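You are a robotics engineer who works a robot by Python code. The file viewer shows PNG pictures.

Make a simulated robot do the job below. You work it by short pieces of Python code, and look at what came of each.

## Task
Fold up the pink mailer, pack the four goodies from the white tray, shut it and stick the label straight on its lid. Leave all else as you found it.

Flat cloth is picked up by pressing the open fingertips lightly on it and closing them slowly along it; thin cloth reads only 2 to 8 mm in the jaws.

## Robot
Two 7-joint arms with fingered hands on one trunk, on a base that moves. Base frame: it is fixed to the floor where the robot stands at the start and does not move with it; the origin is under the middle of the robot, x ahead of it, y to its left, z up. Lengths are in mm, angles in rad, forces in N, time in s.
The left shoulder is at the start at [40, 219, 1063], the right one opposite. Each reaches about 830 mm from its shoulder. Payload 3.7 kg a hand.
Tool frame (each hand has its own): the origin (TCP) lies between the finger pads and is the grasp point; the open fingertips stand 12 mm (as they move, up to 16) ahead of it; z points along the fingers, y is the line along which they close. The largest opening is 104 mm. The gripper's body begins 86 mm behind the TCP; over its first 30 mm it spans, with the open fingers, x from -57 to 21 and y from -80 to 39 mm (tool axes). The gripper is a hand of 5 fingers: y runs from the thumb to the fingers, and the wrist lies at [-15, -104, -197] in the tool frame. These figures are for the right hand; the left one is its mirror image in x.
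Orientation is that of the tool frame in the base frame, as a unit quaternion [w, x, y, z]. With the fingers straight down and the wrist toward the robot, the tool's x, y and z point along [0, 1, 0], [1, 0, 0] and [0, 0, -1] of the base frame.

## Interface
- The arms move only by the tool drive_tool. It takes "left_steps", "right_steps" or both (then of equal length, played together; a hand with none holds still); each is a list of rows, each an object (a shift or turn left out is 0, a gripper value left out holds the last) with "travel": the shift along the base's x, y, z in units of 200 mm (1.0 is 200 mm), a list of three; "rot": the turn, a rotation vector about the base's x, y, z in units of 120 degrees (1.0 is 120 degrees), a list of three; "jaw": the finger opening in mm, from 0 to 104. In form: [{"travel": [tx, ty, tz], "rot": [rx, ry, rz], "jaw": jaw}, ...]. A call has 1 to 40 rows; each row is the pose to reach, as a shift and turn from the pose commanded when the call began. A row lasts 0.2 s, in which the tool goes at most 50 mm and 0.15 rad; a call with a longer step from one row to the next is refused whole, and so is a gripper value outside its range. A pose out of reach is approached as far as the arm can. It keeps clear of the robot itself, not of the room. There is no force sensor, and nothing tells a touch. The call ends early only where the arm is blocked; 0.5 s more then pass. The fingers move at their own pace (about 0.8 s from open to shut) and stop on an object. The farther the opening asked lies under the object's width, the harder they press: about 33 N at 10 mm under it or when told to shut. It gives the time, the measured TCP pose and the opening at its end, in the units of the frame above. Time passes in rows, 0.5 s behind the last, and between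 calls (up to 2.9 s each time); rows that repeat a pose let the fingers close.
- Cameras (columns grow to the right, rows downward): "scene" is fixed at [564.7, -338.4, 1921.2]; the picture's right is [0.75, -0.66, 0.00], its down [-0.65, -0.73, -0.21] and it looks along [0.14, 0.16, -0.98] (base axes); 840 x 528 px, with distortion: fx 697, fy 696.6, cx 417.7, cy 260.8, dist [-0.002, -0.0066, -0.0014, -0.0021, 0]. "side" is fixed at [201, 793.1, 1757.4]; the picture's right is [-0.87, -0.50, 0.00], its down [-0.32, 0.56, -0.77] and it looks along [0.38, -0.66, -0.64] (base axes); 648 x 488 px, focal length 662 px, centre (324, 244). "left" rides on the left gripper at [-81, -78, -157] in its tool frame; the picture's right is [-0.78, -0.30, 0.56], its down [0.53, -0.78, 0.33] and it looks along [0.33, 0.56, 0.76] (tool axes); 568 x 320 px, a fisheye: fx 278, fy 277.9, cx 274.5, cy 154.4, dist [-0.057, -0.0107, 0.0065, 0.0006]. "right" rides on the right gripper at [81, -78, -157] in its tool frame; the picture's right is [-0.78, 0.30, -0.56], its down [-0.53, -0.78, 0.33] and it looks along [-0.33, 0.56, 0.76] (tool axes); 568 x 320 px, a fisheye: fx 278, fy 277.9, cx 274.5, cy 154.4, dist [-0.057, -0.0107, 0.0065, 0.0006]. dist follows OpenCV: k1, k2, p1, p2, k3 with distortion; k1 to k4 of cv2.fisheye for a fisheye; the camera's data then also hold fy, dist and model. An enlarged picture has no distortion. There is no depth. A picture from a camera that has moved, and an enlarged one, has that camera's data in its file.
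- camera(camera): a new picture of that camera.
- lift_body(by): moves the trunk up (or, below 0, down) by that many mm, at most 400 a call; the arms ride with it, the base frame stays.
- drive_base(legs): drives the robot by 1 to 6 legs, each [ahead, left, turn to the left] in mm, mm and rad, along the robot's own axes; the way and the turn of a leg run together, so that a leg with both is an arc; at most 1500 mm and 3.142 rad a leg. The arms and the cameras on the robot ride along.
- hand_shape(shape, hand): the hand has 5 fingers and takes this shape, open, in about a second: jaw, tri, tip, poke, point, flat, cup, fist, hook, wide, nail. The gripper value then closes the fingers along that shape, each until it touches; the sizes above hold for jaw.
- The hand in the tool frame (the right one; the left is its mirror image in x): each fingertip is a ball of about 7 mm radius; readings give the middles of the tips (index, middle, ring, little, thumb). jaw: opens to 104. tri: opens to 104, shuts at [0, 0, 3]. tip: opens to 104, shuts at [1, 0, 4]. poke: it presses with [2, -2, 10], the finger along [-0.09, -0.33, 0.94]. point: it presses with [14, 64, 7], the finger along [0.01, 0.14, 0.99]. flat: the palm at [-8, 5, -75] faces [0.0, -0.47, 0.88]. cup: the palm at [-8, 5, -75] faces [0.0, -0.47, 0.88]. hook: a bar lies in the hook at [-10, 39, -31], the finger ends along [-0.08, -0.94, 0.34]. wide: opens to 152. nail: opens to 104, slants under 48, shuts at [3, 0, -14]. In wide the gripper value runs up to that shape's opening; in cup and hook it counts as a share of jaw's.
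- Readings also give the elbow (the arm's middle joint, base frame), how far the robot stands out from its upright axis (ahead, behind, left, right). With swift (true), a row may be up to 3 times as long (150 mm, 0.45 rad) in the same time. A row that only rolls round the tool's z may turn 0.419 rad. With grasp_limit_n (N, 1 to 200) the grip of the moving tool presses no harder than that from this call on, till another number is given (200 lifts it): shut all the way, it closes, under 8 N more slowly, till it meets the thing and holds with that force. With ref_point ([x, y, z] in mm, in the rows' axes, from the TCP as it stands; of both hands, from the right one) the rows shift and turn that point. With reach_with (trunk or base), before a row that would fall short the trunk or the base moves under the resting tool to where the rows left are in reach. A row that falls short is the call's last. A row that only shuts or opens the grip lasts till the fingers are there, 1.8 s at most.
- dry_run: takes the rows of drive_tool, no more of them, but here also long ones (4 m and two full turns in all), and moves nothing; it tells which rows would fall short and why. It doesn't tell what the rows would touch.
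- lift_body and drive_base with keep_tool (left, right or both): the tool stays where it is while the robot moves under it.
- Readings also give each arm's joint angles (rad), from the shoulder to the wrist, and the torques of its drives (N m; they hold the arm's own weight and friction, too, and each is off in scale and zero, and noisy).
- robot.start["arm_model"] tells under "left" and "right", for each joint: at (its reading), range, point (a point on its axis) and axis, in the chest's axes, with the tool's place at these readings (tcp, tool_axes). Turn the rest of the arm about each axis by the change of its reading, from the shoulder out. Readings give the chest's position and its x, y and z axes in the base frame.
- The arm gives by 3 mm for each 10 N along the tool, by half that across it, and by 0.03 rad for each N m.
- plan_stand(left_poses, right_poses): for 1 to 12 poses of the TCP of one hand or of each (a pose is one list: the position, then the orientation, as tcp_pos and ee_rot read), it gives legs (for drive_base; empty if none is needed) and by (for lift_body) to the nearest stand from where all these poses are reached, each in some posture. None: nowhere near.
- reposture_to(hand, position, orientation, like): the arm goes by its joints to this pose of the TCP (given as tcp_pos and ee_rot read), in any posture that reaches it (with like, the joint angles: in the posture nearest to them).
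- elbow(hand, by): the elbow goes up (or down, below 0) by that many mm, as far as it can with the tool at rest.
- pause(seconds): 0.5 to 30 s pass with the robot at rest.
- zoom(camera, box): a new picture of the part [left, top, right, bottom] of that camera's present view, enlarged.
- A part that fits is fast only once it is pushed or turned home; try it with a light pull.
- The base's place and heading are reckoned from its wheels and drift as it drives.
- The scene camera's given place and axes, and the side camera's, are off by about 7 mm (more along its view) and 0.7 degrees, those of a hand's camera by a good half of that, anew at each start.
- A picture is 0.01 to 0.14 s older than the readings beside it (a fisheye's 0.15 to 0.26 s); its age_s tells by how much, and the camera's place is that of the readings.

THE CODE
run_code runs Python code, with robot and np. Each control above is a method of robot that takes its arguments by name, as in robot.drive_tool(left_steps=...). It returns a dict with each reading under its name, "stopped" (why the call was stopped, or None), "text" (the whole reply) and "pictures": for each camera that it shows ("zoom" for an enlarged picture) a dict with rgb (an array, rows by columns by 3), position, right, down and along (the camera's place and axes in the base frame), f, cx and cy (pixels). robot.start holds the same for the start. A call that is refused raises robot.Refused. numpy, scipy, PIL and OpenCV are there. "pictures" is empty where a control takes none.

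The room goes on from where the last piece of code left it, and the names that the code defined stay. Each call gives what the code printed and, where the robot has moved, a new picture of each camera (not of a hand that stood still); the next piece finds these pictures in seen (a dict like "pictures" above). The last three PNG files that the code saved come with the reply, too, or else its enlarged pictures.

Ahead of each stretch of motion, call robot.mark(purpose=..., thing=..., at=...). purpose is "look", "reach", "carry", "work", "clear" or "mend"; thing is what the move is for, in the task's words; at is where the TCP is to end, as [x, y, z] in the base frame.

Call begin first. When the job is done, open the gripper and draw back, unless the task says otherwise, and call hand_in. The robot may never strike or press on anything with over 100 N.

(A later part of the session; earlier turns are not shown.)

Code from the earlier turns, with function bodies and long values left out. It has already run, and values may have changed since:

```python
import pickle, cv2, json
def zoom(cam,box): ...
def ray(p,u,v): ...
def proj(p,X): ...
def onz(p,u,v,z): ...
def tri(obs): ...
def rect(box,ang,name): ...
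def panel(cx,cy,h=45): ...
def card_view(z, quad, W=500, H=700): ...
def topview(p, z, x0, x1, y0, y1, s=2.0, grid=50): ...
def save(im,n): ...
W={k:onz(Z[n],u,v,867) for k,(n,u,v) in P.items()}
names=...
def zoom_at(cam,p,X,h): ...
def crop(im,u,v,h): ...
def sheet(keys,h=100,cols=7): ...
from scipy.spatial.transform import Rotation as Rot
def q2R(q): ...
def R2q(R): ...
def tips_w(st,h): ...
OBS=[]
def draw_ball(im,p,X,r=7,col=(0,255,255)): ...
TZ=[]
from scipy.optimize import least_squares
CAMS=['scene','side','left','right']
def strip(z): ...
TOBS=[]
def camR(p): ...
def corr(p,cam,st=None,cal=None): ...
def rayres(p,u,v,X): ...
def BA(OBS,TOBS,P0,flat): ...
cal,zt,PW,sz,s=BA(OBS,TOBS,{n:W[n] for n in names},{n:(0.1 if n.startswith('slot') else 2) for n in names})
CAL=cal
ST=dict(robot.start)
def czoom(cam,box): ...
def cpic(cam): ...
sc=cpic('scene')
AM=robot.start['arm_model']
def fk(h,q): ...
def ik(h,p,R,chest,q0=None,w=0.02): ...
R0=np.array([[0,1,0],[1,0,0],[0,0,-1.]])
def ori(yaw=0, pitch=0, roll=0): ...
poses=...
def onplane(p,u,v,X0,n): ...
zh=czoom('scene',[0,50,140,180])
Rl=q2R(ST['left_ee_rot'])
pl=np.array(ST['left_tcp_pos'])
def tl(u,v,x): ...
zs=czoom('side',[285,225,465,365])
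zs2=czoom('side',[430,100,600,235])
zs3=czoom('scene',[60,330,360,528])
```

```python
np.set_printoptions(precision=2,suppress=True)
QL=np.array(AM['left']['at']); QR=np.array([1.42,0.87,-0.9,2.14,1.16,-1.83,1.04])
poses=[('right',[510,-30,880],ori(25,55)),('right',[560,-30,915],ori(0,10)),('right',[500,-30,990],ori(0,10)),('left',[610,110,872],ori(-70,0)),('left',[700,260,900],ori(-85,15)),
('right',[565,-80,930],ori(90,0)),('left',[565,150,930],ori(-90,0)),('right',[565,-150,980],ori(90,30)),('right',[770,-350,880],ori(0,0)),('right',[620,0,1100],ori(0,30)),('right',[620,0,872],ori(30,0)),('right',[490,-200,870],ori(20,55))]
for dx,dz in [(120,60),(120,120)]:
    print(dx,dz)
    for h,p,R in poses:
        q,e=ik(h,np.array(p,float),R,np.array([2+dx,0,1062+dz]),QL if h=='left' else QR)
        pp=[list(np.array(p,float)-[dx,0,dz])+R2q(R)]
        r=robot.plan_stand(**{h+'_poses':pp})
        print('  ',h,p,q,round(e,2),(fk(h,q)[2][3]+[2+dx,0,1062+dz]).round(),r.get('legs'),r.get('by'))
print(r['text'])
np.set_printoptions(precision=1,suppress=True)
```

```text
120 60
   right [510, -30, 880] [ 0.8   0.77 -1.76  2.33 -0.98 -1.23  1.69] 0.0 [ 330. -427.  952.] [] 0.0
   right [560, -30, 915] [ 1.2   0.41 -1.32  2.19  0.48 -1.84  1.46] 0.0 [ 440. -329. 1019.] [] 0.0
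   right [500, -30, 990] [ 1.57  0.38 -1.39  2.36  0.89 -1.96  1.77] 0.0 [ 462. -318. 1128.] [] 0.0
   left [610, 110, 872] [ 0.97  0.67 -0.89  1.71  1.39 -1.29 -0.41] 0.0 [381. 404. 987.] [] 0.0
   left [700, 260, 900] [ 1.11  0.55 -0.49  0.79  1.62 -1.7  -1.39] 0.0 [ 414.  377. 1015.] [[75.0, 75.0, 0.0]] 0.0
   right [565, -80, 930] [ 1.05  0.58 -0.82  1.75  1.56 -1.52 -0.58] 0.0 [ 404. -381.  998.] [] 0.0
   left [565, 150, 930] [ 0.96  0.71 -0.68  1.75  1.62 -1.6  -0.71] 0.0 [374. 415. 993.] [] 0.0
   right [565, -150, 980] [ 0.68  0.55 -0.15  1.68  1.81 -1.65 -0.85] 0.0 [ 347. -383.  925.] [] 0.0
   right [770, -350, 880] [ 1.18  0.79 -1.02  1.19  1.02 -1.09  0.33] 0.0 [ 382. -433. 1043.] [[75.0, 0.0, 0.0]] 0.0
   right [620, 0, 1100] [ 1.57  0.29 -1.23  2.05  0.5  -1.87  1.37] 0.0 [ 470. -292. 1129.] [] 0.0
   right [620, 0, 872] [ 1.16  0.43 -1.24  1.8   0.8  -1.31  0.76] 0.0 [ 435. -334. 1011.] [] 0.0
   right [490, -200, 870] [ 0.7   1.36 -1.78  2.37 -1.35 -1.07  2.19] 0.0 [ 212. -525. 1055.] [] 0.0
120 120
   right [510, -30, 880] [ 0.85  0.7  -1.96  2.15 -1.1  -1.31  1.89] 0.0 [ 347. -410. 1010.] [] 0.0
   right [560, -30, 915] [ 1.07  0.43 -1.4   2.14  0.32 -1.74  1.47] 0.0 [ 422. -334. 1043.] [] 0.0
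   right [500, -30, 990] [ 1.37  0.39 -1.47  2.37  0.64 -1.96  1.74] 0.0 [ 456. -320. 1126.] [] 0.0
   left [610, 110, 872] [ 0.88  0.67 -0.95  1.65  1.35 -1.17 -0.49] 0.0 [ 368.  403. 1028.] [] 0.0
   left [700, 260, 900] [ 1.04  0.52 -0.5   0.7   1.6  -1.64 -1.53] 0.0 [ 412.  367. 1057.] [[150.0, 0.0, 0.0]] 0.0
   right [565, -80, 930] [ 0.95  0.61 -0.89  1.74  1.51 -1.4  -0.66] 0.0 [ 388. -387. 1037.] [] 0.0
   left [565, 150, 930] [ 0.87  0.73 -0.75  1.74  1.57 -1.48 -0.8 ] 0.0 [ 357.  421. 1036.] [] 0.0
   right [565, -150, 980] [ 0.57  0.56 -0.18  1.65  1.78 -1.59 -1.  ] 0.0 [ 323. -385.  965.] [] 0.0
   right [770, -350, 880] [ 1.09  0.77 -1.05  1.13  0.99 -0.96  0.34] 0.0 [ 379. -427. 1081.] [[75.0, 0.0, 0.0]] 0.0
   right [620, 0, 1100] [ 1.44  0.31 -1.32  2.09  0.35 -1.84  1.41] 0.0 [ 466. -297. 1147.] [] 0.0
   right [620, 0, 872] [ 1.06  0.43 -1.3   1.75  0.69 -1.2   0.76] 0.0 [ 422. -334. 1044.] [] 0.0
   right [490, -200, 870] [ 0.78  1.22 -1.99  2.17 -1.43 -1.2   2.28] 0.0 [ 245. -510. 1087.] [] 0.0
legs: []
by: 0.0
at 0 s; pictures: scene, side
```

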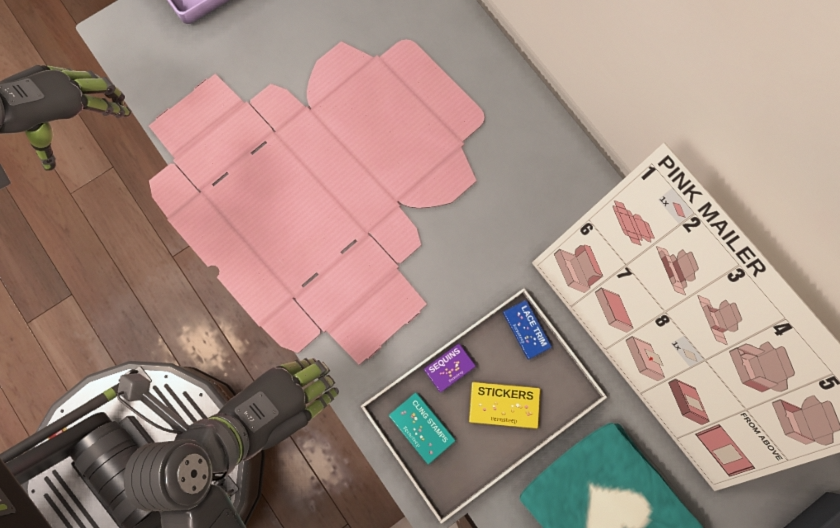

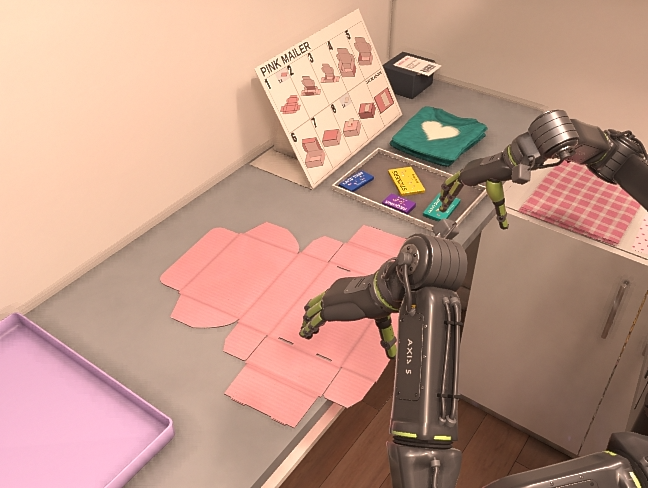

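```python
LOG=[]
def upd(r,show=True):
    global ST
    ST={k:v for k,v in r.items() if k not in('pictures','text')}; LOG.append(ST)
    if r.get('stopped'): print('STOPPED',r['stopped'])
    if show:
        for h in('left','right'): print(h,ST[h+'_tcp_pos'],ST[h+'_ee_rot'],'gap',ST[h+'_finger_gap'],'q',ST[h+'_joint angles'])
    return r
robot.mark(purpose='reach',thing='pink mailer',at=[589,-200,1084])
r=upd(robot.drive_base(legs=[[140,0,0]]))
r=upd(robot.lift_body(by=90)); print(r['text'])
chest=np.array(ST['chest position']); q0=np.array(ST['right_joint angles'])
for tgt,Rt in [([480,-70,1000],ori(25,50)),([500,-120,1020],ori(20,40))]:
    q1,e=ik('right',np.array(tgt,float),Rt,chest,np.array([1.0,0.77,-1.2,2.2,0.3,-1.4,1.2])); print(q1,e)
    for s in np.linspace(0,1,9):
        p,R,pts=fk('right',q0+(q1-q0)*s); print('  ',p+chest,R[:,2].round(2))
```

```text
left [622.1, 222.6, 1046.5] [0.0, 0.709, 0.705, -0.001] gap 103.7 q [1.503, 0.822, -0.824, 1.923, 1.182, -1.881, 0.862]
right [587.8, -201.3, 993.3] [-0.001, 0.709, 0.705, -0.002] gap 103.8 q [1.419, 0.871, -0.895, 2.138, -1.977, 1.829, -2.098]
left [623.4, 223.0, 1135.1] [-0.001, 0.709, 0.705, -0.001] gap 103.7 q [1.496, 0.824, -0.824, 1.929, 1.178, -1.88, 0.864]
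right [588.6, -201.9, 1082.9] [-0.001, 0.709, 0.705, -0.002] gap 103.8 q [1.414, 0.873, -0.897, 2.143, -1.981, 1.826, -2.096]
t: 3.6
left_tcp_pos: [623.4, 223.0, 1135.1]
left_ee_rot: [-0.001, 0.709, 0.705, -0.001]
left_finger_gap: 103.7
left_shape: jaw
left_fingertips: [[-6.5, 58.4, 3.3], [11.0, 58.6, 3.9], [27.7, 59.8, -0.2], [43.4, 57.3, -18.3], [0.6, -58.8, 1.8]]
left_joint angles: [1.496, 0.824, -0.824, 1.929, 1.178, -1.88, 0.864]
left_joint torques: [15.56, -1.8, 6.77, 0.11, -0.49, 0.28, 0.24]
left_elbow: [408.3, 440.5, 1151.1]
right_tcp_pos: [588.6, -201.9, 1082.9]
right_ee_rot: [-0.001, 0.709, 0.705, -0.002]
right_finger_gap: 103.8
right_shape: jaw
right_fingertips: [[6.5, 57.9, 3.2], [-11.1, 58.4, 4.0], [-28.2, 58.9, -0.2], [-43.3, 57.4, -19.2], [0.3, -58.8, 1.5]]
right_joint angles: [1.414, 0.873, -0.897, 2.143, -1.981, 1.826, -2.096]
right_joint torques: [13.55, -0.27, 6.74, -0.76, -0.58, -0.28, 0.05]
right_elbow: [394.4, -452.5, 1133.6]
trunk travel left (down, up): [-390.0, 81.0]
robot x, y, heading: [139.5, -2.0, -0.003]
stands out: [558.0, 349.0, 521.0, 527.0]
chest position: [142.6, 0.0, 1151.8]
chest axes: [[1.0, -0.0036, -0.0022], [0.0036, 1.0, -0.0001], [0.0022, 0.0001, 1.0]]
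[ 1.2  0.8 -2.2  2.5 -1.1 -1.5  1.9] 6.733724649169973
   [ 587.4 -199.5 1083. ] [ 0.  0. -1.]
   [ 572.9  -89.1 1050.5] [-0.1  0.5 -0.9]
   [ 533.8   -2.5 1044.4] [-0.2  0.9 -0.5]
   [ 499.1   48.4 1057.6] [-0.2  1.   0.1]
   [ 485.8   65.5 1070.5] [0.2 0.9 0.4]
   [ 491.3   57.8 1065.9] [0.6 0.7 0.4]
   [ 502.5   33.2 1040.2] [0.8 0.5 0.1]
   [ 509.4   -5.9 1001.3] [ 0.9  0.4 -0.2]
   [507.7 -61.4 960. ] [ 0.8  0.4 -0.5]
[ 1.5  1.4 -1.8  2.5 -0.1 -0.5  1.6] 8.70664103674024
   [ 587.4 -199.5 1083. ] [ 0.  0. -1.]
   [ 556.  -128.2 1062.2] [-0.1  0.4 -0.9]
   [ 519.3  -71.8 1064.7] [-0.2  0.8 -0.6]
   [ 497.9  -36.9 1083.9] [-0.1  1.  -0.1]
   [ 500.2  -25.4 1102.5] [0.2 1.  0.1]
   [ 519.6  -34.4 1104.9] [0.6 0.8 0.1]
   [ 542.3  -58.4 1085.9] [ 0.8  0.6 -0.2]
   [ 557.7  -92.4 1049.6] [ 0.7  0.4 -0.6]
   [ 560.8 -134.6 1002. ] [ 0.5  0.4 -0.8]
at 4 s; pictures: scene, right, left, side
```

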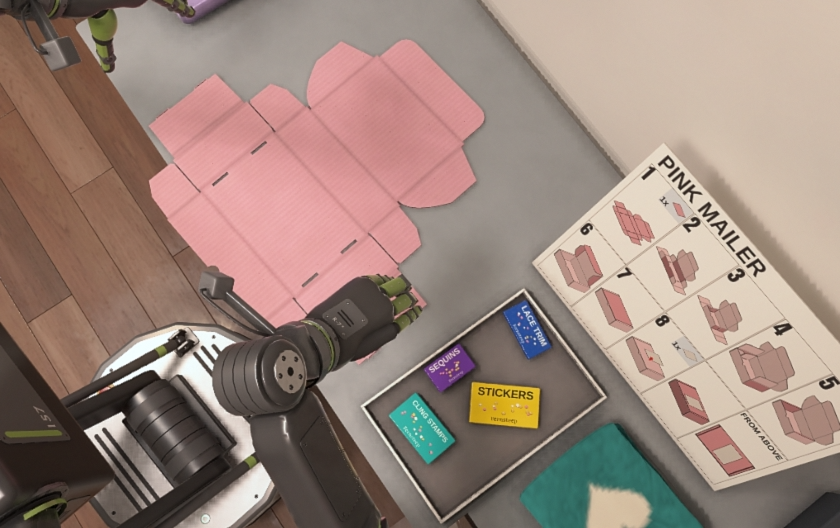

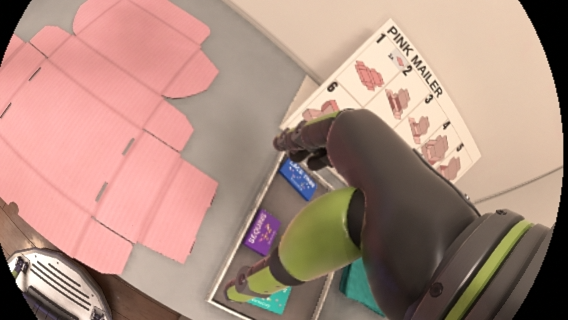

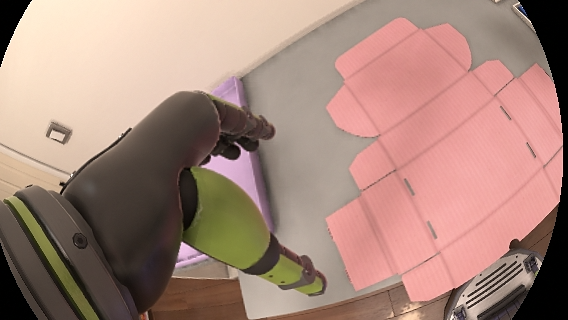

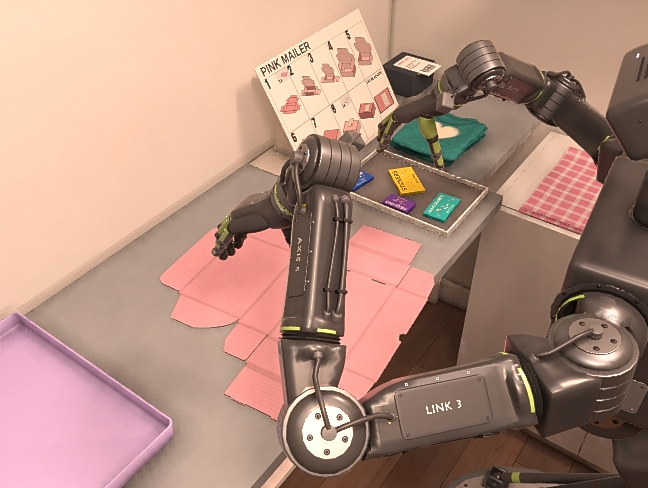

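```python
ZZ={}
for cam in ['left','right']:
    p=cpic(cam)
    for n in names:
        u,v=proj(p,PW[n])[0]
        if not(10<u<558 and 10<v<310): continue
        l=int(np.clip(u-30,0,507)); t=int(np.clip(v-30,0,259))
        z=czoom(cam,[l,t,l+60,t+60]); u,v=proj(z,PW[n])[0]; ZZ[cam,n]=(z,u,v)
keys=list(ZZ.keys()); print(keys)
save(sheet(keys),'sheet.png')
```

```text
[('left', 'slotLB'), ('left', 'slotLF'), ('left', 'slotRB'), ('left', 'slotRF'), ('left', 'Linner_back'), ('left', 'Linner_front'), ('left', 'Rinner_back'), ('left', 'LBear_tip'), ('left', 'RBear_tip'), ('left', 'LFear_tip'), ('left', 'Ldust1'), ('left', 'Rdust1'), ('right', 'slotLB'), ('right', 'slotRB'), ('right', 'slotRF'), ('right', 'Rinner_back'), ('right', 'Rinner_front'), ('right', 'LBear_tip'), ('right', 'RBear_tip'), ('right', 'RFear_tip'), ('right', 'Rdust1')]
at 4 s; pictures: sheet.png
```

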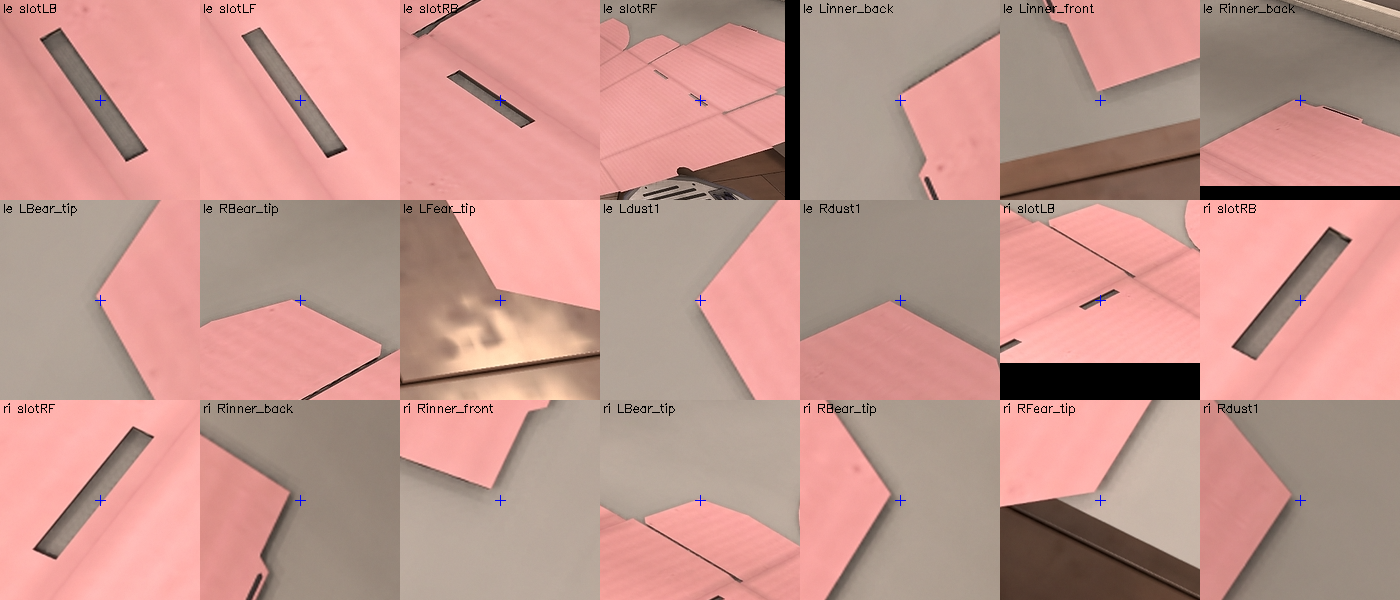

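```python
sh2=[(93,95),(294,92),(491,99),None,(901,93),(1098,92),(1294,100),(96,295),(292,300),(497,289),(698,297),(890,301),(1099,300),(1291,293),(93,492),(290,493),(491,487),(700,499),(891,495),(1095,491),(1290,494)]
for i,(k,ab) in enumerate(zip(keys,sh2)):
    if ab is None: continue
    z,u,v=ZZ[k]; OBS.append((k[0],k[1],z['raw'],round(u)+ab[0]-(100+200*(i%7)),round(v)+ab[1]-(100+200*(i//7))))
cal,zt,PW,sz,s=BA(OBS,TOBS,PW,{n:(0.1 if n.startswith('slot') else 0.5) for n in names}); CAL=cal
print(zt,sz,s.cost)
for c in CAMS: print(c,cal[c][:3],np.degrees(cal[c][3:]))
C0=np.mean([PW[n] for n in names[:4]],0); print(C0, np.degrees(np.arctan2(*((PW['Rinner_back']-PW['Linner_back'])[[0,1]]*[1,-1]))))
from scipy.spatial.transform import Slerp
from scipy.interpolate import PchipInterpolator
CMD={}
def sync(h): CMD[h]=[np.array(ST[h+'_tcp_pos'],float),q2R(ST[h+'_ee_rot']),ST[h+'_finger_gap']]
sync('left');sync('right')
def ang(A,B): return np.linalg.norm(Rot.from_matrix(A@B.T).as_rotvec())
def path(h,wps,v=35,w=0.13,start=None):
    """wps: (p,R,jaw[,speed mm/row]); returns absolute rows through the waypoints, on a smooth curve"""
    cur=start or CMD[h]; Ps=[cur[0]];Rs=[cur[1]];Js=[cur[2]];T=[0]
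    for wp in wps:
        p=np.array(wp[0],float); R=Rs[-1] if wp[1] is None else wp[1]; j=Js[-1] if wp[2] is None else wp[2]; vv=wp[3] if len(wp)>3 else v
        T.append(T[-1]+max(np.linalg.norm(p-Ps[-1])/vv,ang(R,Rs[-1])/w,abs(j-Js[-1])/25,0.2)); Ps.append(p);Rs.append(R);Js.append(j)
    n=int(np.ceil(T[-1]))
    f=PchipInterpolator(T,np.array(Ps)); sl=Slerp(T,Rot.from_matrix(np.array(Rs)))
    while True:
        ts=np.linspace(0,T[-1],n+1); P=f(ts)
        if np.linalg.norm(np.diff(P,axis=0),axis=1).max()<48: break
        n+=1
    return [(P[i],sl(min(ts[i],T[-1])).as_matrix(),float(np.interp(ts[i],T,Js))) for i in range(1,n+1)]
def torows(h,rows,jaw=True):
    p0,R0_,j0=CMD[h]; out=[]; last=j0
    for p,R,j in rows:
        d={'travel':[float(x) for x in (p-p0)/200],'rot':[float(x) for x in Rot.from_matrix(R@R0_.T).as_rotvec()/np.radians(120)]}
        if jaw and abs(j-last)>1e-6: d['jaw']=float(j); last=j
        out.append(d)
    return out
def pad(rows,n,h):
    rows=list(rows) or [tuple(CMD[h])]
    return rows+[rows[-1]]*(n-len(rows))
def go(left=None,right=None,show=True,**kw):
    n=max(len(left or []),len(right or [])); A={}
    if left: A['left']=pad(left,n,'left')
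    if right: A['right']=pad(right,n,'right')
    for i in range(0,n,40):
        r=robot.drive_tool(**{h+'_steps':torows(h,A[h][i:i+40]) for h in A},**kw); upd(r,False)
        for h in A: CMD[h]=list(A[h][min(i+40,n)-1])
        if r.get('stopped'): print(r['text'][:600]); break
    if show:
        for h in A: rep(h)
    return r
def rep(h):
    print(h,'at',ST[h+'_tcp_pos'],'err',np.array(ST[h+'_tcp_pos'])-CMD[h][0],'rot err',np.degrees(Rot.from_matrix(q2R(ST[h+'_ee_rot'])@CMD[h][1].T).as_rotvec()),'gap',ST[h+'_finger_gap'],'q',ST[h+'_joint angles'],'tau',ST[h+'_joint torques'],'t',ST['t'])
def dry(left=None,right=None):
    n=max(len(left or []),len(right or [])); A={}
    if left: A['left']=pad(left,n,'left')
    if right: A['right']=pad(right,n,'right')
    idx=np.unique(np.linspace(0,n-1,min(n,40)).round().astype(int))
    r=robot.dry_run(**{h+'_steps':torows(h,[A[h][i] for i in idx]) for h in A}); print(n,'rows:',r['text'][:900]); return r
def mx(h,p): return np.array(p,float)*([1,1,1] if h=='right' else [-1,1,1])
def thumb(g): return np.array([0,-(g/2+7),2.])
def at(h,X,R,pt): return np.array(X,float)-R@mx(h,pt)
H=np.array([C0[0]-76,-20,862.7])
def fw(phi,r=50):
    a=np.radians(phi); return H+r*np.array([-np.cos(a),0,np.sin(a)])+8.5*np.array([-np.sin(a),0,-np.cos(a)])
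wp=[([464,-20,905],20,42),([464,-20,850],20,48),([490,-20,842],20,50)]+[(fw(ph),20*(1-ph/120),50-40*ph/120) for ph in (10,30,50,70,90,105,120)]
q=np.array([1.0,0.77,-1.5,2.2,-0.3,-1.3,1.5]); np.set_printoptions(precision=2)
for X,yw,pt in wp:
    R=ori(yw,pt); p=at('right',X,R,thumb(50)); q,e=ik('right',p,R,chest,q); print(p,q,round(e,2),(fk('right',q)[2][3]+chest).round(), robot.plan_stand(right_poses=[list(p)+R2q(R)]).get('legs'))
np.set_printoptions(precision=1)
```

```text
861.7587194408969 1.2149851638599272 46.748000017906485
scene [  5.5   3.7 -11. ] [ 0.2 -0.1 -0. ]
side [-6.   4.   1.5] [ 0.3 -0.3  0.1]
left [8.9 3.2 3.7] [ 0.7  0.1 -0.4]
right [-1.2  6.9 -1.2] [-0.1 -0.1 -0.3]
[618.2  35.9 861.8] 0.5428188693433873
[485.09 -12.32 927.9 ] [ 1.36  0.29 -2.25  2.46 -0.44 -1.96  1.92] 1.72 [ 480. -295. 1077.] [[0.0, -75.0, 0.0]]
[482.72 -13.18 875.12] [ 1.26  0.29 -2.41  2.35 -0.67 -1.96  1.99] 0.0 [ 469. -298. 1045.] []
[507.89 -13.49 867.8 ] [ 1.28  0.31 -2.42  2.27 -0.68 -1.88  2.05] 0.0 [ 470. -305. 1052.] []
[510.92 -13.55 887.66] [ 1.33  0.33 -2.34  2.35 -0.56 -1.88  2.  ] 0.0 [ 474. -309. 1067.] []
[517.05 -13.99 902.44] [ 1.37  0.35 -2.2   2.41 -0.32 -1.86  1.95] 0.0 [ 476. -312. 1081.] []
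[528.62 -14.82 914.79] [ 1.41  0.37 -2.04  2.42 -0.07 -1.83  1.92] 0.0 [ 478. -317. 1097.] []
[544.49 -15.99 922.93] [ 1.45  0.39 -1.9   2.37  0.17 -1.77  1.87] 0.0 [ 478. -322. 1110.] []
[562.94 -17.44 925.52] [ 1.47  0.4  -1.79  2.29  0.37 -1.71  1.83] 0.0 [ 478. -326. 1119.] []
[577.26 -18.67 923.41] [ 1.48  0.41 -1.73  2.21  0.5  -1.66  1.78] 0.0 [ 478. -327. 1123.] []
[590.97 -20.   917.78] [ 1.48  0.4  -1.69  2.12  0.61 -1.62  1.74] 0.0 [ 479. -326. 1123.] []
at 4 s; pictures: scene, side
```

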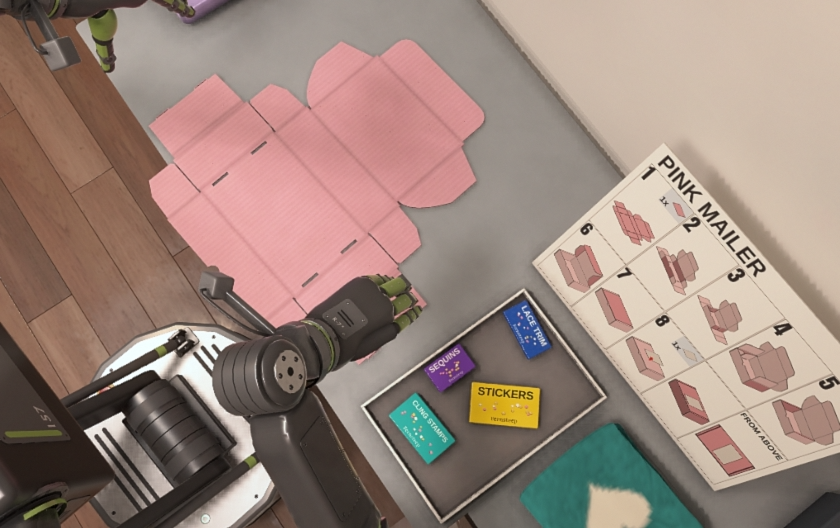

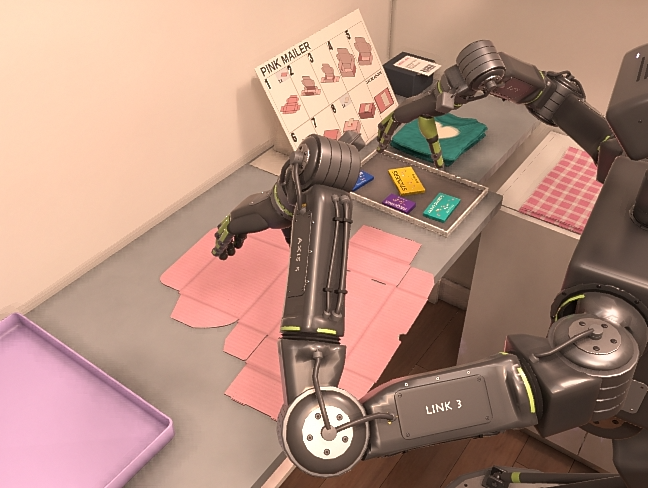

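```python
np.set_printoptions(precision=2)
q0=np.array(ST['right_joint angles'])
for tgt,Rt in [([520,-20,965],ori(35,35)),([515,-10,955],ori(40,38))]:
    q1,e=ik('right',np.array(tgt,float),Rt,chest,np.array([0.9,0.7,-1.4,2.3,0.3,-1.2,1.2])); print(q1,e,fk('right',q1)[2][3]+chest)
    for s in np.linspace(0,1,9):
        p,R,pts=fk('right',q0+(q1-q0)*s); print('  ',p+chest,R[:,2].round(2),'cam',p+chest+R@[81,-78,-157],'thumb',p+chest+R@[0,-60,2])
np.set_printoptions(precision=1)
```

```text
[ 1.41  0.81 -1.83  2.46 -0.08 -1.02  1.57] 2.359258862722284 [ 409.77 -435.4  1109.28]
   [ 587.39 -199.46 1083.02] [ 0.  0. -1.] cam [ 509.24 -118.58 1240.01] thumb [ 527.4  -199.48 1080.98]
   [ 550.07  -89.72 1065.11] [-0.18  0.48 -0.86] cam [ 511.97  -92.65 1254.41] thumb [ 491.13  -87.73 1076.34]
   [ 496.74   -6.05 1079.68] [-0.36  0.82 -0.44] cam [ 531.17  -91.47 1249.43] thumb [ 448.37   -6.   1115.24]
   [ 462.48   44.11 1114.75] [-0.28  0.95  0.09] cam [ 553.89 -100.99 1203.56] thumb [ 441.87   35.1  1170.41]
   [ 463.73   66.17 1142.87] [0.1  0.91 0.4 ] cam [ 547.77 -106.71 1124.3 ] thumb [ 480.64   43.44 1195.81]
   [ 491.4    68.8  1140.22] [0.55 0.77 0.31] cam [ 496.61 -101.72 1049.72] thumb [ 533.25   32.34 1163.09]
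   [ 523.45   56.97 1100.53] [ 0.79  0.61 -0.1 ] cam [ 423.33  -85.27 1016.62] thumb [ 558.73   11.46 1083.54]
   [ 541.83   30.65 1033.87] [ 0.7   0.46 -0.54] cam [ 372.4   -61.69 1025.89] thumb [542.18 -13.79 993.51]
   [539.06 -13.45 956.62] [ 0.44  0.36 -0.82] cam [ 369.06  -43.08 1043.33] thumb [500.19 -42.12 920.97]
[ 1.26  0.85 -1.78  2.46 -0.25 -0.93  1.53] 1.4422072448007084 [ 392.48 -444.73 1079.25]
   [ 587.39 -199.46 1083.02] [ 0.  0. -1.] cam [ 509.24 -118.58 1240.01] thumb [ 527.4  -199.48 1080.98]
   [ 553.26  -95.34 1059.69] [-0.17  0.47 -0.87] cam [ 514.85  -95.11 1248.95] thumb [ 494.34  -92.37 1070.8 ]
   [ 503.66  -14.2  1067.3 ] [-0.34  0.82 -0.46] cam [ 534.7   -95.62 1239.65] thumb [ 454.94  -12.28 1102.32]
   [ 469.84   35.96 1095.63] [-0.27  0.96  0.04] cam [ 556.72 -107.24 1191.76] thumb [ 447.74   29.26 1151.04]
   [ 467.24   58.72 1120.02] [0.09 0.93 0.37] cam [ 550.82 -115.16 1111.34] thumb [ 481.86   37.92 1174.4 ]
   [ 488.83   61.99 1118.16] [0.53 0.79 0.31] cam [ 500.44 -111.3  1033.71] thumb [ 529.69   26.72 1144.44]
   [ 515.34   51.71 1082.95] [ 0.78  0.63 -0.06] cam [424.94 -95.02 995.81] thumb [ 552.93    6.98 1069.16]
   [ 530.16   29.58 1022.03] [ 0.71  0.49 -0.5 ] cam [ 366.72  -71.5  1002.86] thumb [535.48 -14.58 981.71]
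   [525.88  -6.51 948.88] [ 0.46  0.42 -0.78] cam [ 354.06  -52.02 1024.38] thumb [491.33 -36.51 910.01]
at 4 s; pictures: none, as the robot has not moved
```

```python
tgt=np.array([512,18,950.]);Rt=ori(22,32)
q1,e=ik('right',tgt,Rt,chest,np.array([1.1,0.5,-1.6,2.3,0.2,-1.5,1.4])); print(q1.round(2).tolist(),e)
robot.mark(purpose='reach',thing='front wall of the mailer',at=list(tgt))
r=upd(robot.reposture_to(hand='right',position=list(tgt),orientation=R2q(Rt),like=[float(x) for x in q1]))
print(r['text'])
```

```text
[1.56, 0.33, -2.0, 2.46, 0.07, -1.69, 1.89] 0.4972758628908813
left [622.3, 223.9, 1136.9] [0.0, 0.709, 0.705, -0.001] gap 103.7 q [1.504, 0.82, -0.822, 1.923, 1.182, -1.883, 0.862]
right [512.2, 18.0, 950.8] [0.155, 0.537, 0.798, 0.227] gap 103.8 q [1.478, 0.377, -1.922, 2.487, 0.037, -1.695, 1.789]
t: 10.0
left_tcp_pos: [622.3, 223.9, 1136.9]
left_ee_rot: [0.0, 0.709, 0.705, -0.001]
left_finger_gap: 103.7
left_shape: jaw
left_fingertips: [[-6.5, 58.4, 3.3], [11.0, 58.6, 3.9], [27.7, 59.8, -0.2], [43.4, 57.3, -18.3], [0.6, -58.8, 1.8]]
left_joint angles: [1.504, 0.82, -0.822, 1.923, 1.182, -1.883, 0.862]
left_joint torques: [14.9, -1.36, 6.31, 0.55, -0.52, 0.34, 0.27]
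left_elbow: [410.1, 440.8, 1148.1]
right_tcp_pos: [512.2, 18.0, 950.8]
right_ee_rot: [0.155, 0.537, 0.798, 0.227]
right_finger_gap: 103.8
right_shape: jaw
right_fingertips: [[6.5, 57.9, 3.2], [-11.1, 58.4, 4.0], [-28.2, 58.9, -0.2], [-43.3, 57.4, -19.2], [0.3, -58.8, 1.5]]
right_joint angles: [1.478, 0.377, -1.922, 2.487, 0.037, -1.695, 1.789]
right_joint torques: [13.01, -0.6, 5.96, 2.08, -1.01, -0.3, 0.07]
right_elbow: [478.4, -318.5, 1117.0]
trunk travel left (down, up): [-390.0, 81.0]
robot x, y, heading: [139.5, -2.0, -0.003]
stands out: [558.0, 350.0, 521.0, 392.0]
chest position: [142.6, 1.6, 1151.3]
chest axes: [[1.0, -0.0036, -0.002], [0.0036, 1.0, -0.0009], [0.002, 0.0009, 1.0]]
at 10 s; pictures: scene, right, side
```

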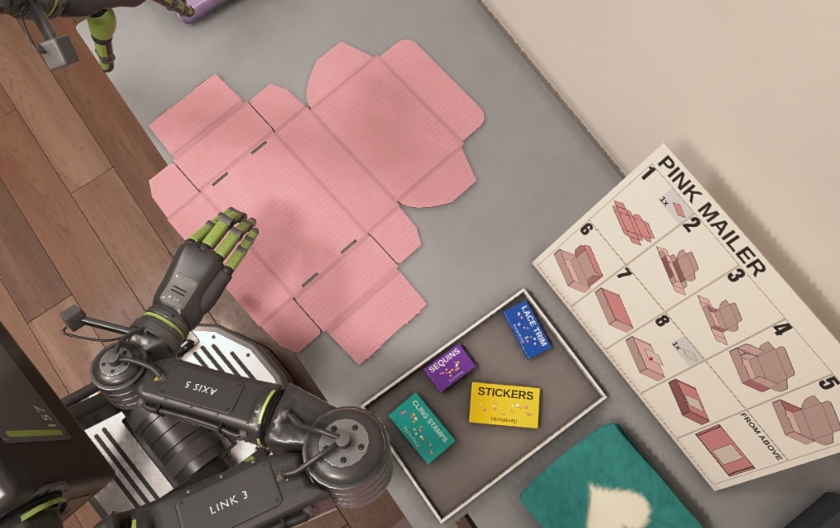

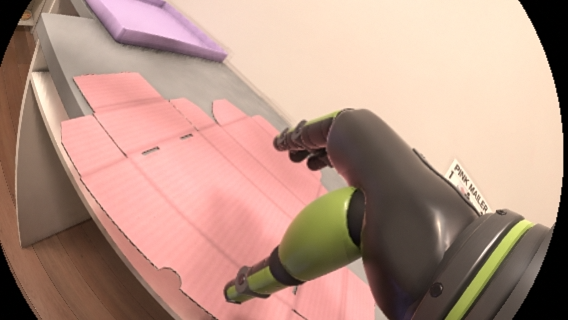

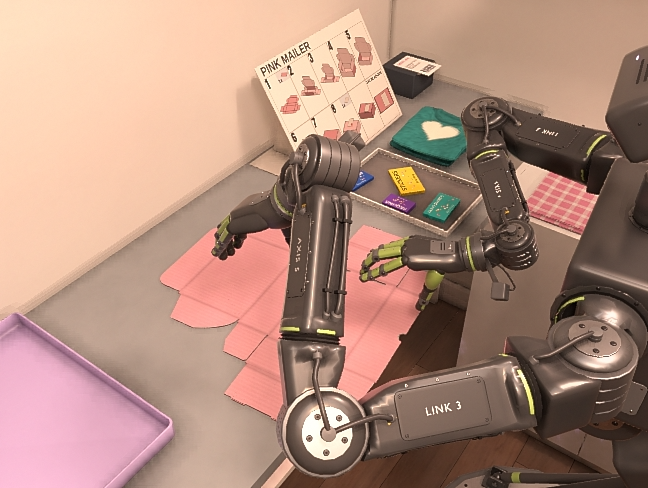

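```python
CMD['right']=[tgt.copy(),Rt,104.]; sync('left')
ZZ={}
cam='right'; p=cpic(cam)
for n in names:
    u,v=proj(p,PW[n])[0]
    if not(10<u<558 and 10<v<310): continue
    l=int(np.clip(u-30,0,507)); t=int(np.clip(v-30,0,259))
    z=czoom(cam,[l,t,l+60,t+60]); u,v=proj(z,PW[n])[0]; ZZ[cam,n]=(z,u,v)
keys=list(ZZ.keys()); save(sheet(keys),'sheet.png')
Lhold=np.array([612,112,884.]);RL=ori(-82,0)
Lr=path('left',[([615,150,990],ori(-65,0),60),(Lhold+[0,0,25],RL,24),(Lhold,RL,24,12)])
Rr=path('right',[(at('right',[460,10,895],ori(22,40),thumb(60)),ori(22,40),60),(at('right',[462,10,850],ori(22,46),thumb(50)),ori(22,46),50,20),(at('right',[490,10,840],ori(22,48),thumb(50)),ori(22,48),50,15)])
r=dry(left=Lr,right=Rr)
```

```text
14 rows: every row is in reach
left fingertips at the last pose, as now bent (base frame): [[614.0, 53.0, 882.0], [631.0, 54.0, 881.0], [648.0, 56.0, 885.0], [662.0, 61.0, 904.0], [603.0, 170.0, 883.0]]
right fingertips at the last pose, as now bent (base frame): [[544.0, 38.0, 906.0], [552.0, 23.0, 906.0], [556.0, 6.0, 909.0], [547.0, -13.0, 920.0], [473.0, 3.0, 820.0]]
at 10 s; pictures: scene, side, sheet.png
```

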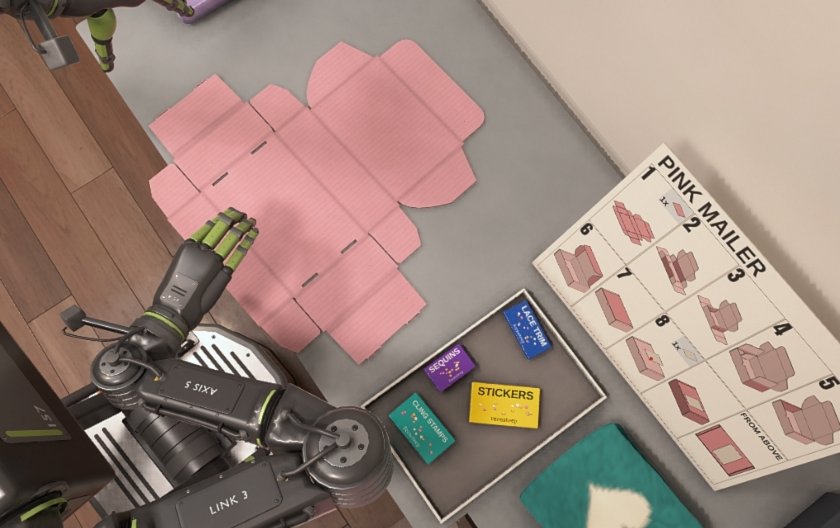

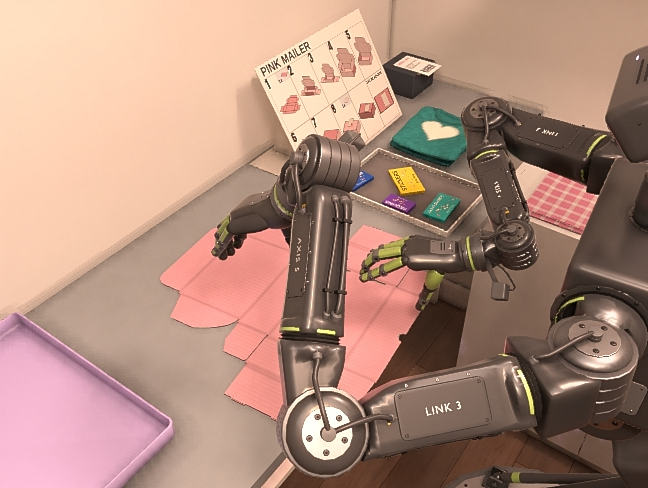

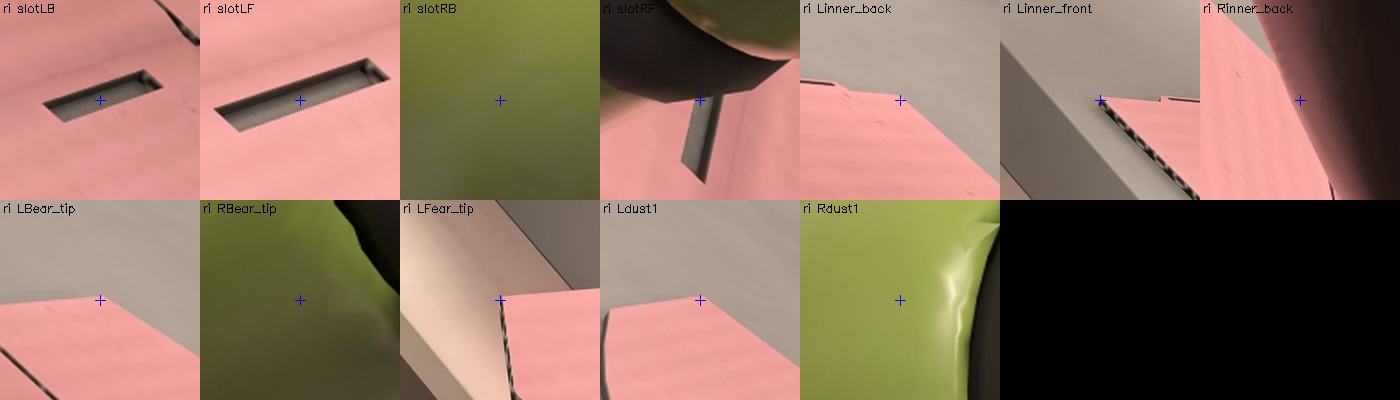

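```python
ZC=862.3; ZT=859.8
Lhold=np.array([612,112,870.])
Lr=path('left',[([615,150,990],ori(-65,0),60),(Lhold+[0,0,25],RL,24),(Lhold+[0,0,8],RL,24,15),(Lhold,RL,24,6)])
Rr=path('right',[(at('right',[460,10,895],ori(22,40),thumb(60)),ori(22,40),60,15),(at('right',[462,10,848],ori(22,46),thumb(50)),ori(22,46),50,12),(at('right',[488,10,837],ori(22,48),thumb(50)),ori(22,48),50,8)])
print(len(Lr),len(Rr))
robot.mark(purpose='reach',thing='base and front wall of the mailer',at=list(Rr[-1][0]))
r=go(left=Lr,right=Rr)
print(ST['left_fingertips'],ST['right_fingertips']); print(tips_w(ST,'left'),tips_w(ST,'right'))
```

```text
15 11
left at [614.5, 111.4, 873.4] err [ 2.5 -0.6  3.4] rot err [-0.2 -0.1  0.1] gap 21.7 q [0.965, 0.698, -0.965, 1.67, 1.517, -1.258, -0.663] tau [11.81, 0.97, 4.23, 2.42, -0.08, 0.01, 0.23] t 13.6
right at [504.9, 18.5, 863.4] err [-1.6  1.   1.3] rot err [ 0.2  0.  -0.1] gap 49.6 q [1.023, 0.426, -2.107, 2.232, -0.778, -1.641, 1.78] tau [10.74, -0.71, 5.09, 3.7, -1.07, -0.18, 0.12] t 13.6
[[-6.2, 13.3, 3.2], [10.7, 17.2, 2.9], [26.7, 20.2, -0.4], [42.1, 22.5, -11.8], [-0.9, -13.3, 1.1]] [[6.3, 32.6, 3.6], [-11.3, 32.4, 4.0], [-27.6, 32.5, 1.1], [-41.9, 35.4, -12.3], [-0.3, -32.8, 3.5]]
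[[610.3  97.3 870.2]
 [627.5  95.9 870.6]
 [643.8  95.2 873.9]
 [659.3  95.1 885.4]
 [611.7 124.4 872.2]] [[525.3  33.4 885.3]
 [532.   17.1 884.8]
 [536.1   1.2 886.8]
 [534.  -15.1 897.8]
 [487.1  11.1 836.7]]
at 14 s; pictures: scene, right, left, side
```

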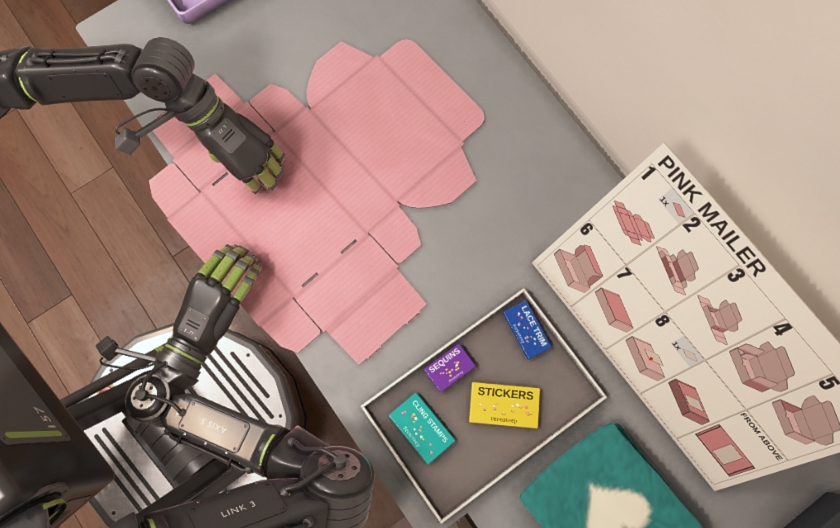

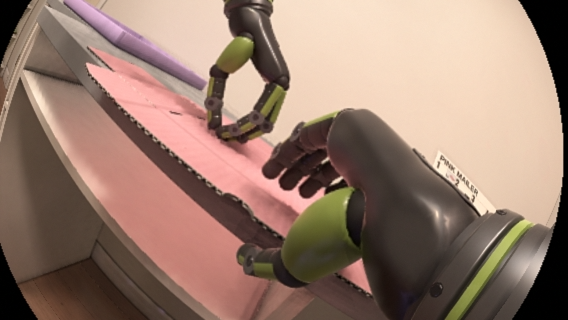

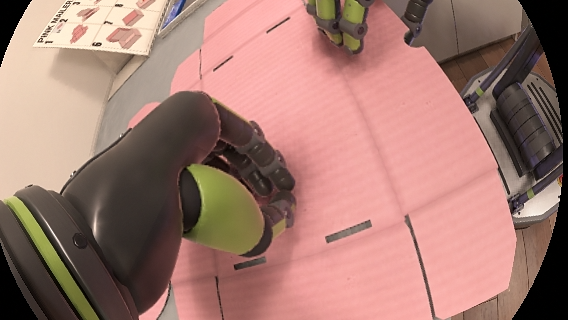

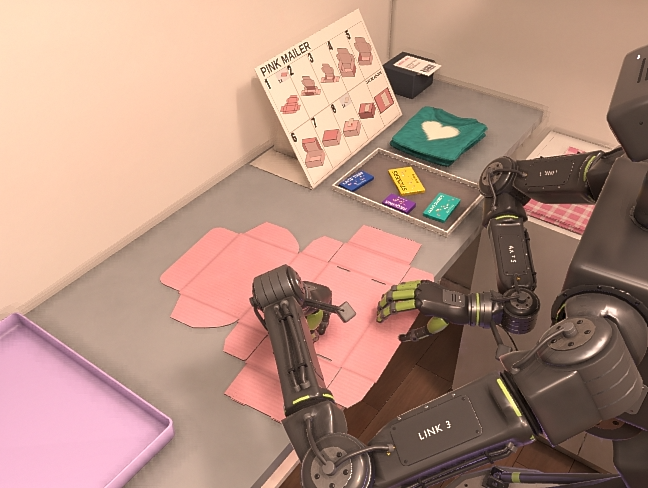

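```python
a=czoom('right',[170,0,320,150]); b=czoom('right',[200,110,400,310])
save(np.hstack([a['rgb'],b['rgb']]),'a.png')
Rl=q2R(ST['left_ee_rot']); pl=np.array(ST['left_tcp_pos'])
im=a['rgb'].copy()
for y in range(-80,81,20):
    uv=proj(a,[pl+Rl@[-10,y,z] for z in (10,-140)]); cv2.line(im,tuple(np.int32(uv[0])),tuple(np.int32(uv[1])),(0,0,255) if y else (255,0,0),1)
for z in range(0,-141,-20):
    uv=proj(a,[pl+Rl@[-10,y,z] for y in (-80,80)]); cv2.line(im,tuple(np.int32(uv[0])),tuple(np.int32(uv[1])),(0,0,255) if z else (255,0,0),1)
for X in tips_w(ST,'left'): draw_ball(im,a,X)
save(cv2.resize(im,None,fx=1.6,fy=1.6),'b.png')
```

```text
at 14 s; pictures: a.png, b.png
```

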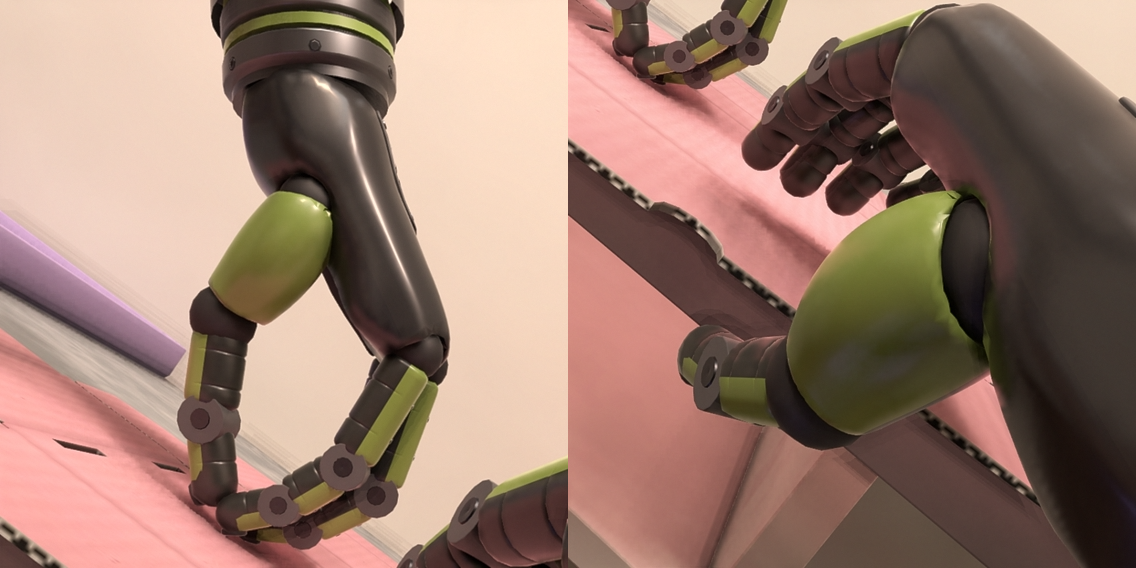

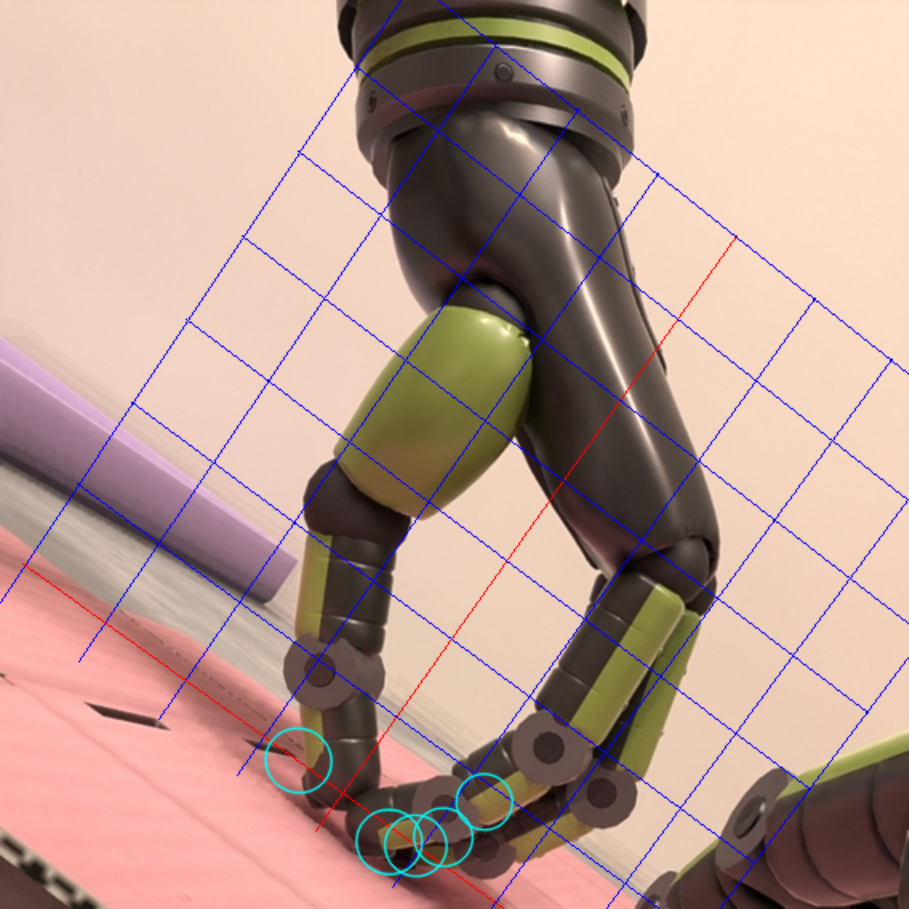

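```python
H=np.array([542.2,10,861.0])
wp=[]
for ph in (0,15,35,55,75,95,115):
    R=ori(22*(1-ph/115),48-38*ph/115); X=fw(ph)+([0,0,-4] if ph==0 else [0,0,0])
    wp.append((at('right',X,R,thumb(50)),R,50,12))
Rr=path('right',wp); dry(right=Rr)
robot.mark(purpose='work',thing='front wall of the mailer',at=list(Rr[-1][0]))
r=go(right=Rr); rep('left'); print(ST['left_fingertips'],ST['right_fingertips'])
```

```text
10 rows: every row is in reach
right fingertips at the last pose, as now bent (base frame): [[619.0, 16.0, 919.0], [619.0, -1.0, 919.0], [619.0, -17.0, 923.0], [619.0, -32.0, 935.0], [555.0, 10.0, 909.0]]
right at [586.3, 10.1, 917.8] err [-0.5  0.1  0.4] rot err [-0.   0.1  0.2] gap 47.2 q [1.169, 0.288, -1.386, 2.063, 0.412, -1.817, 1.482] tau [14.72, -2.39, 7.53, 1.28, -1.34, 0.48, 0.32] t 16.2
left at [615.2, 111.5, 872.3] err [ 3.2 -0.5  2.3] rot err [-0.1 -0.2  0.3] gap 23.5 q [0.969, 0.696, -0.965, 1.67, 1.515, -1.258, -0.66] tau [11.24, 1.69, 4.29, 2.73, 0.18, -0.5, 0.18] t 16.2
[[-4.4, 12.7, 2.4], [10.0, 15.8, 2.8], [26.7, 20.2, -0.4], [42.1, 22.5, -11.8], [0.1, -11.8, 0.9]] [[6.3, 32.6, 3.6], [-11.3, 32.4, 4.0], [-27.6, 32.5, 1.1], [-41.9, 35.4, -12.3], [-0.1, -30.5, 3.1]]
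at 16 s; pictures: scene, right, side
```

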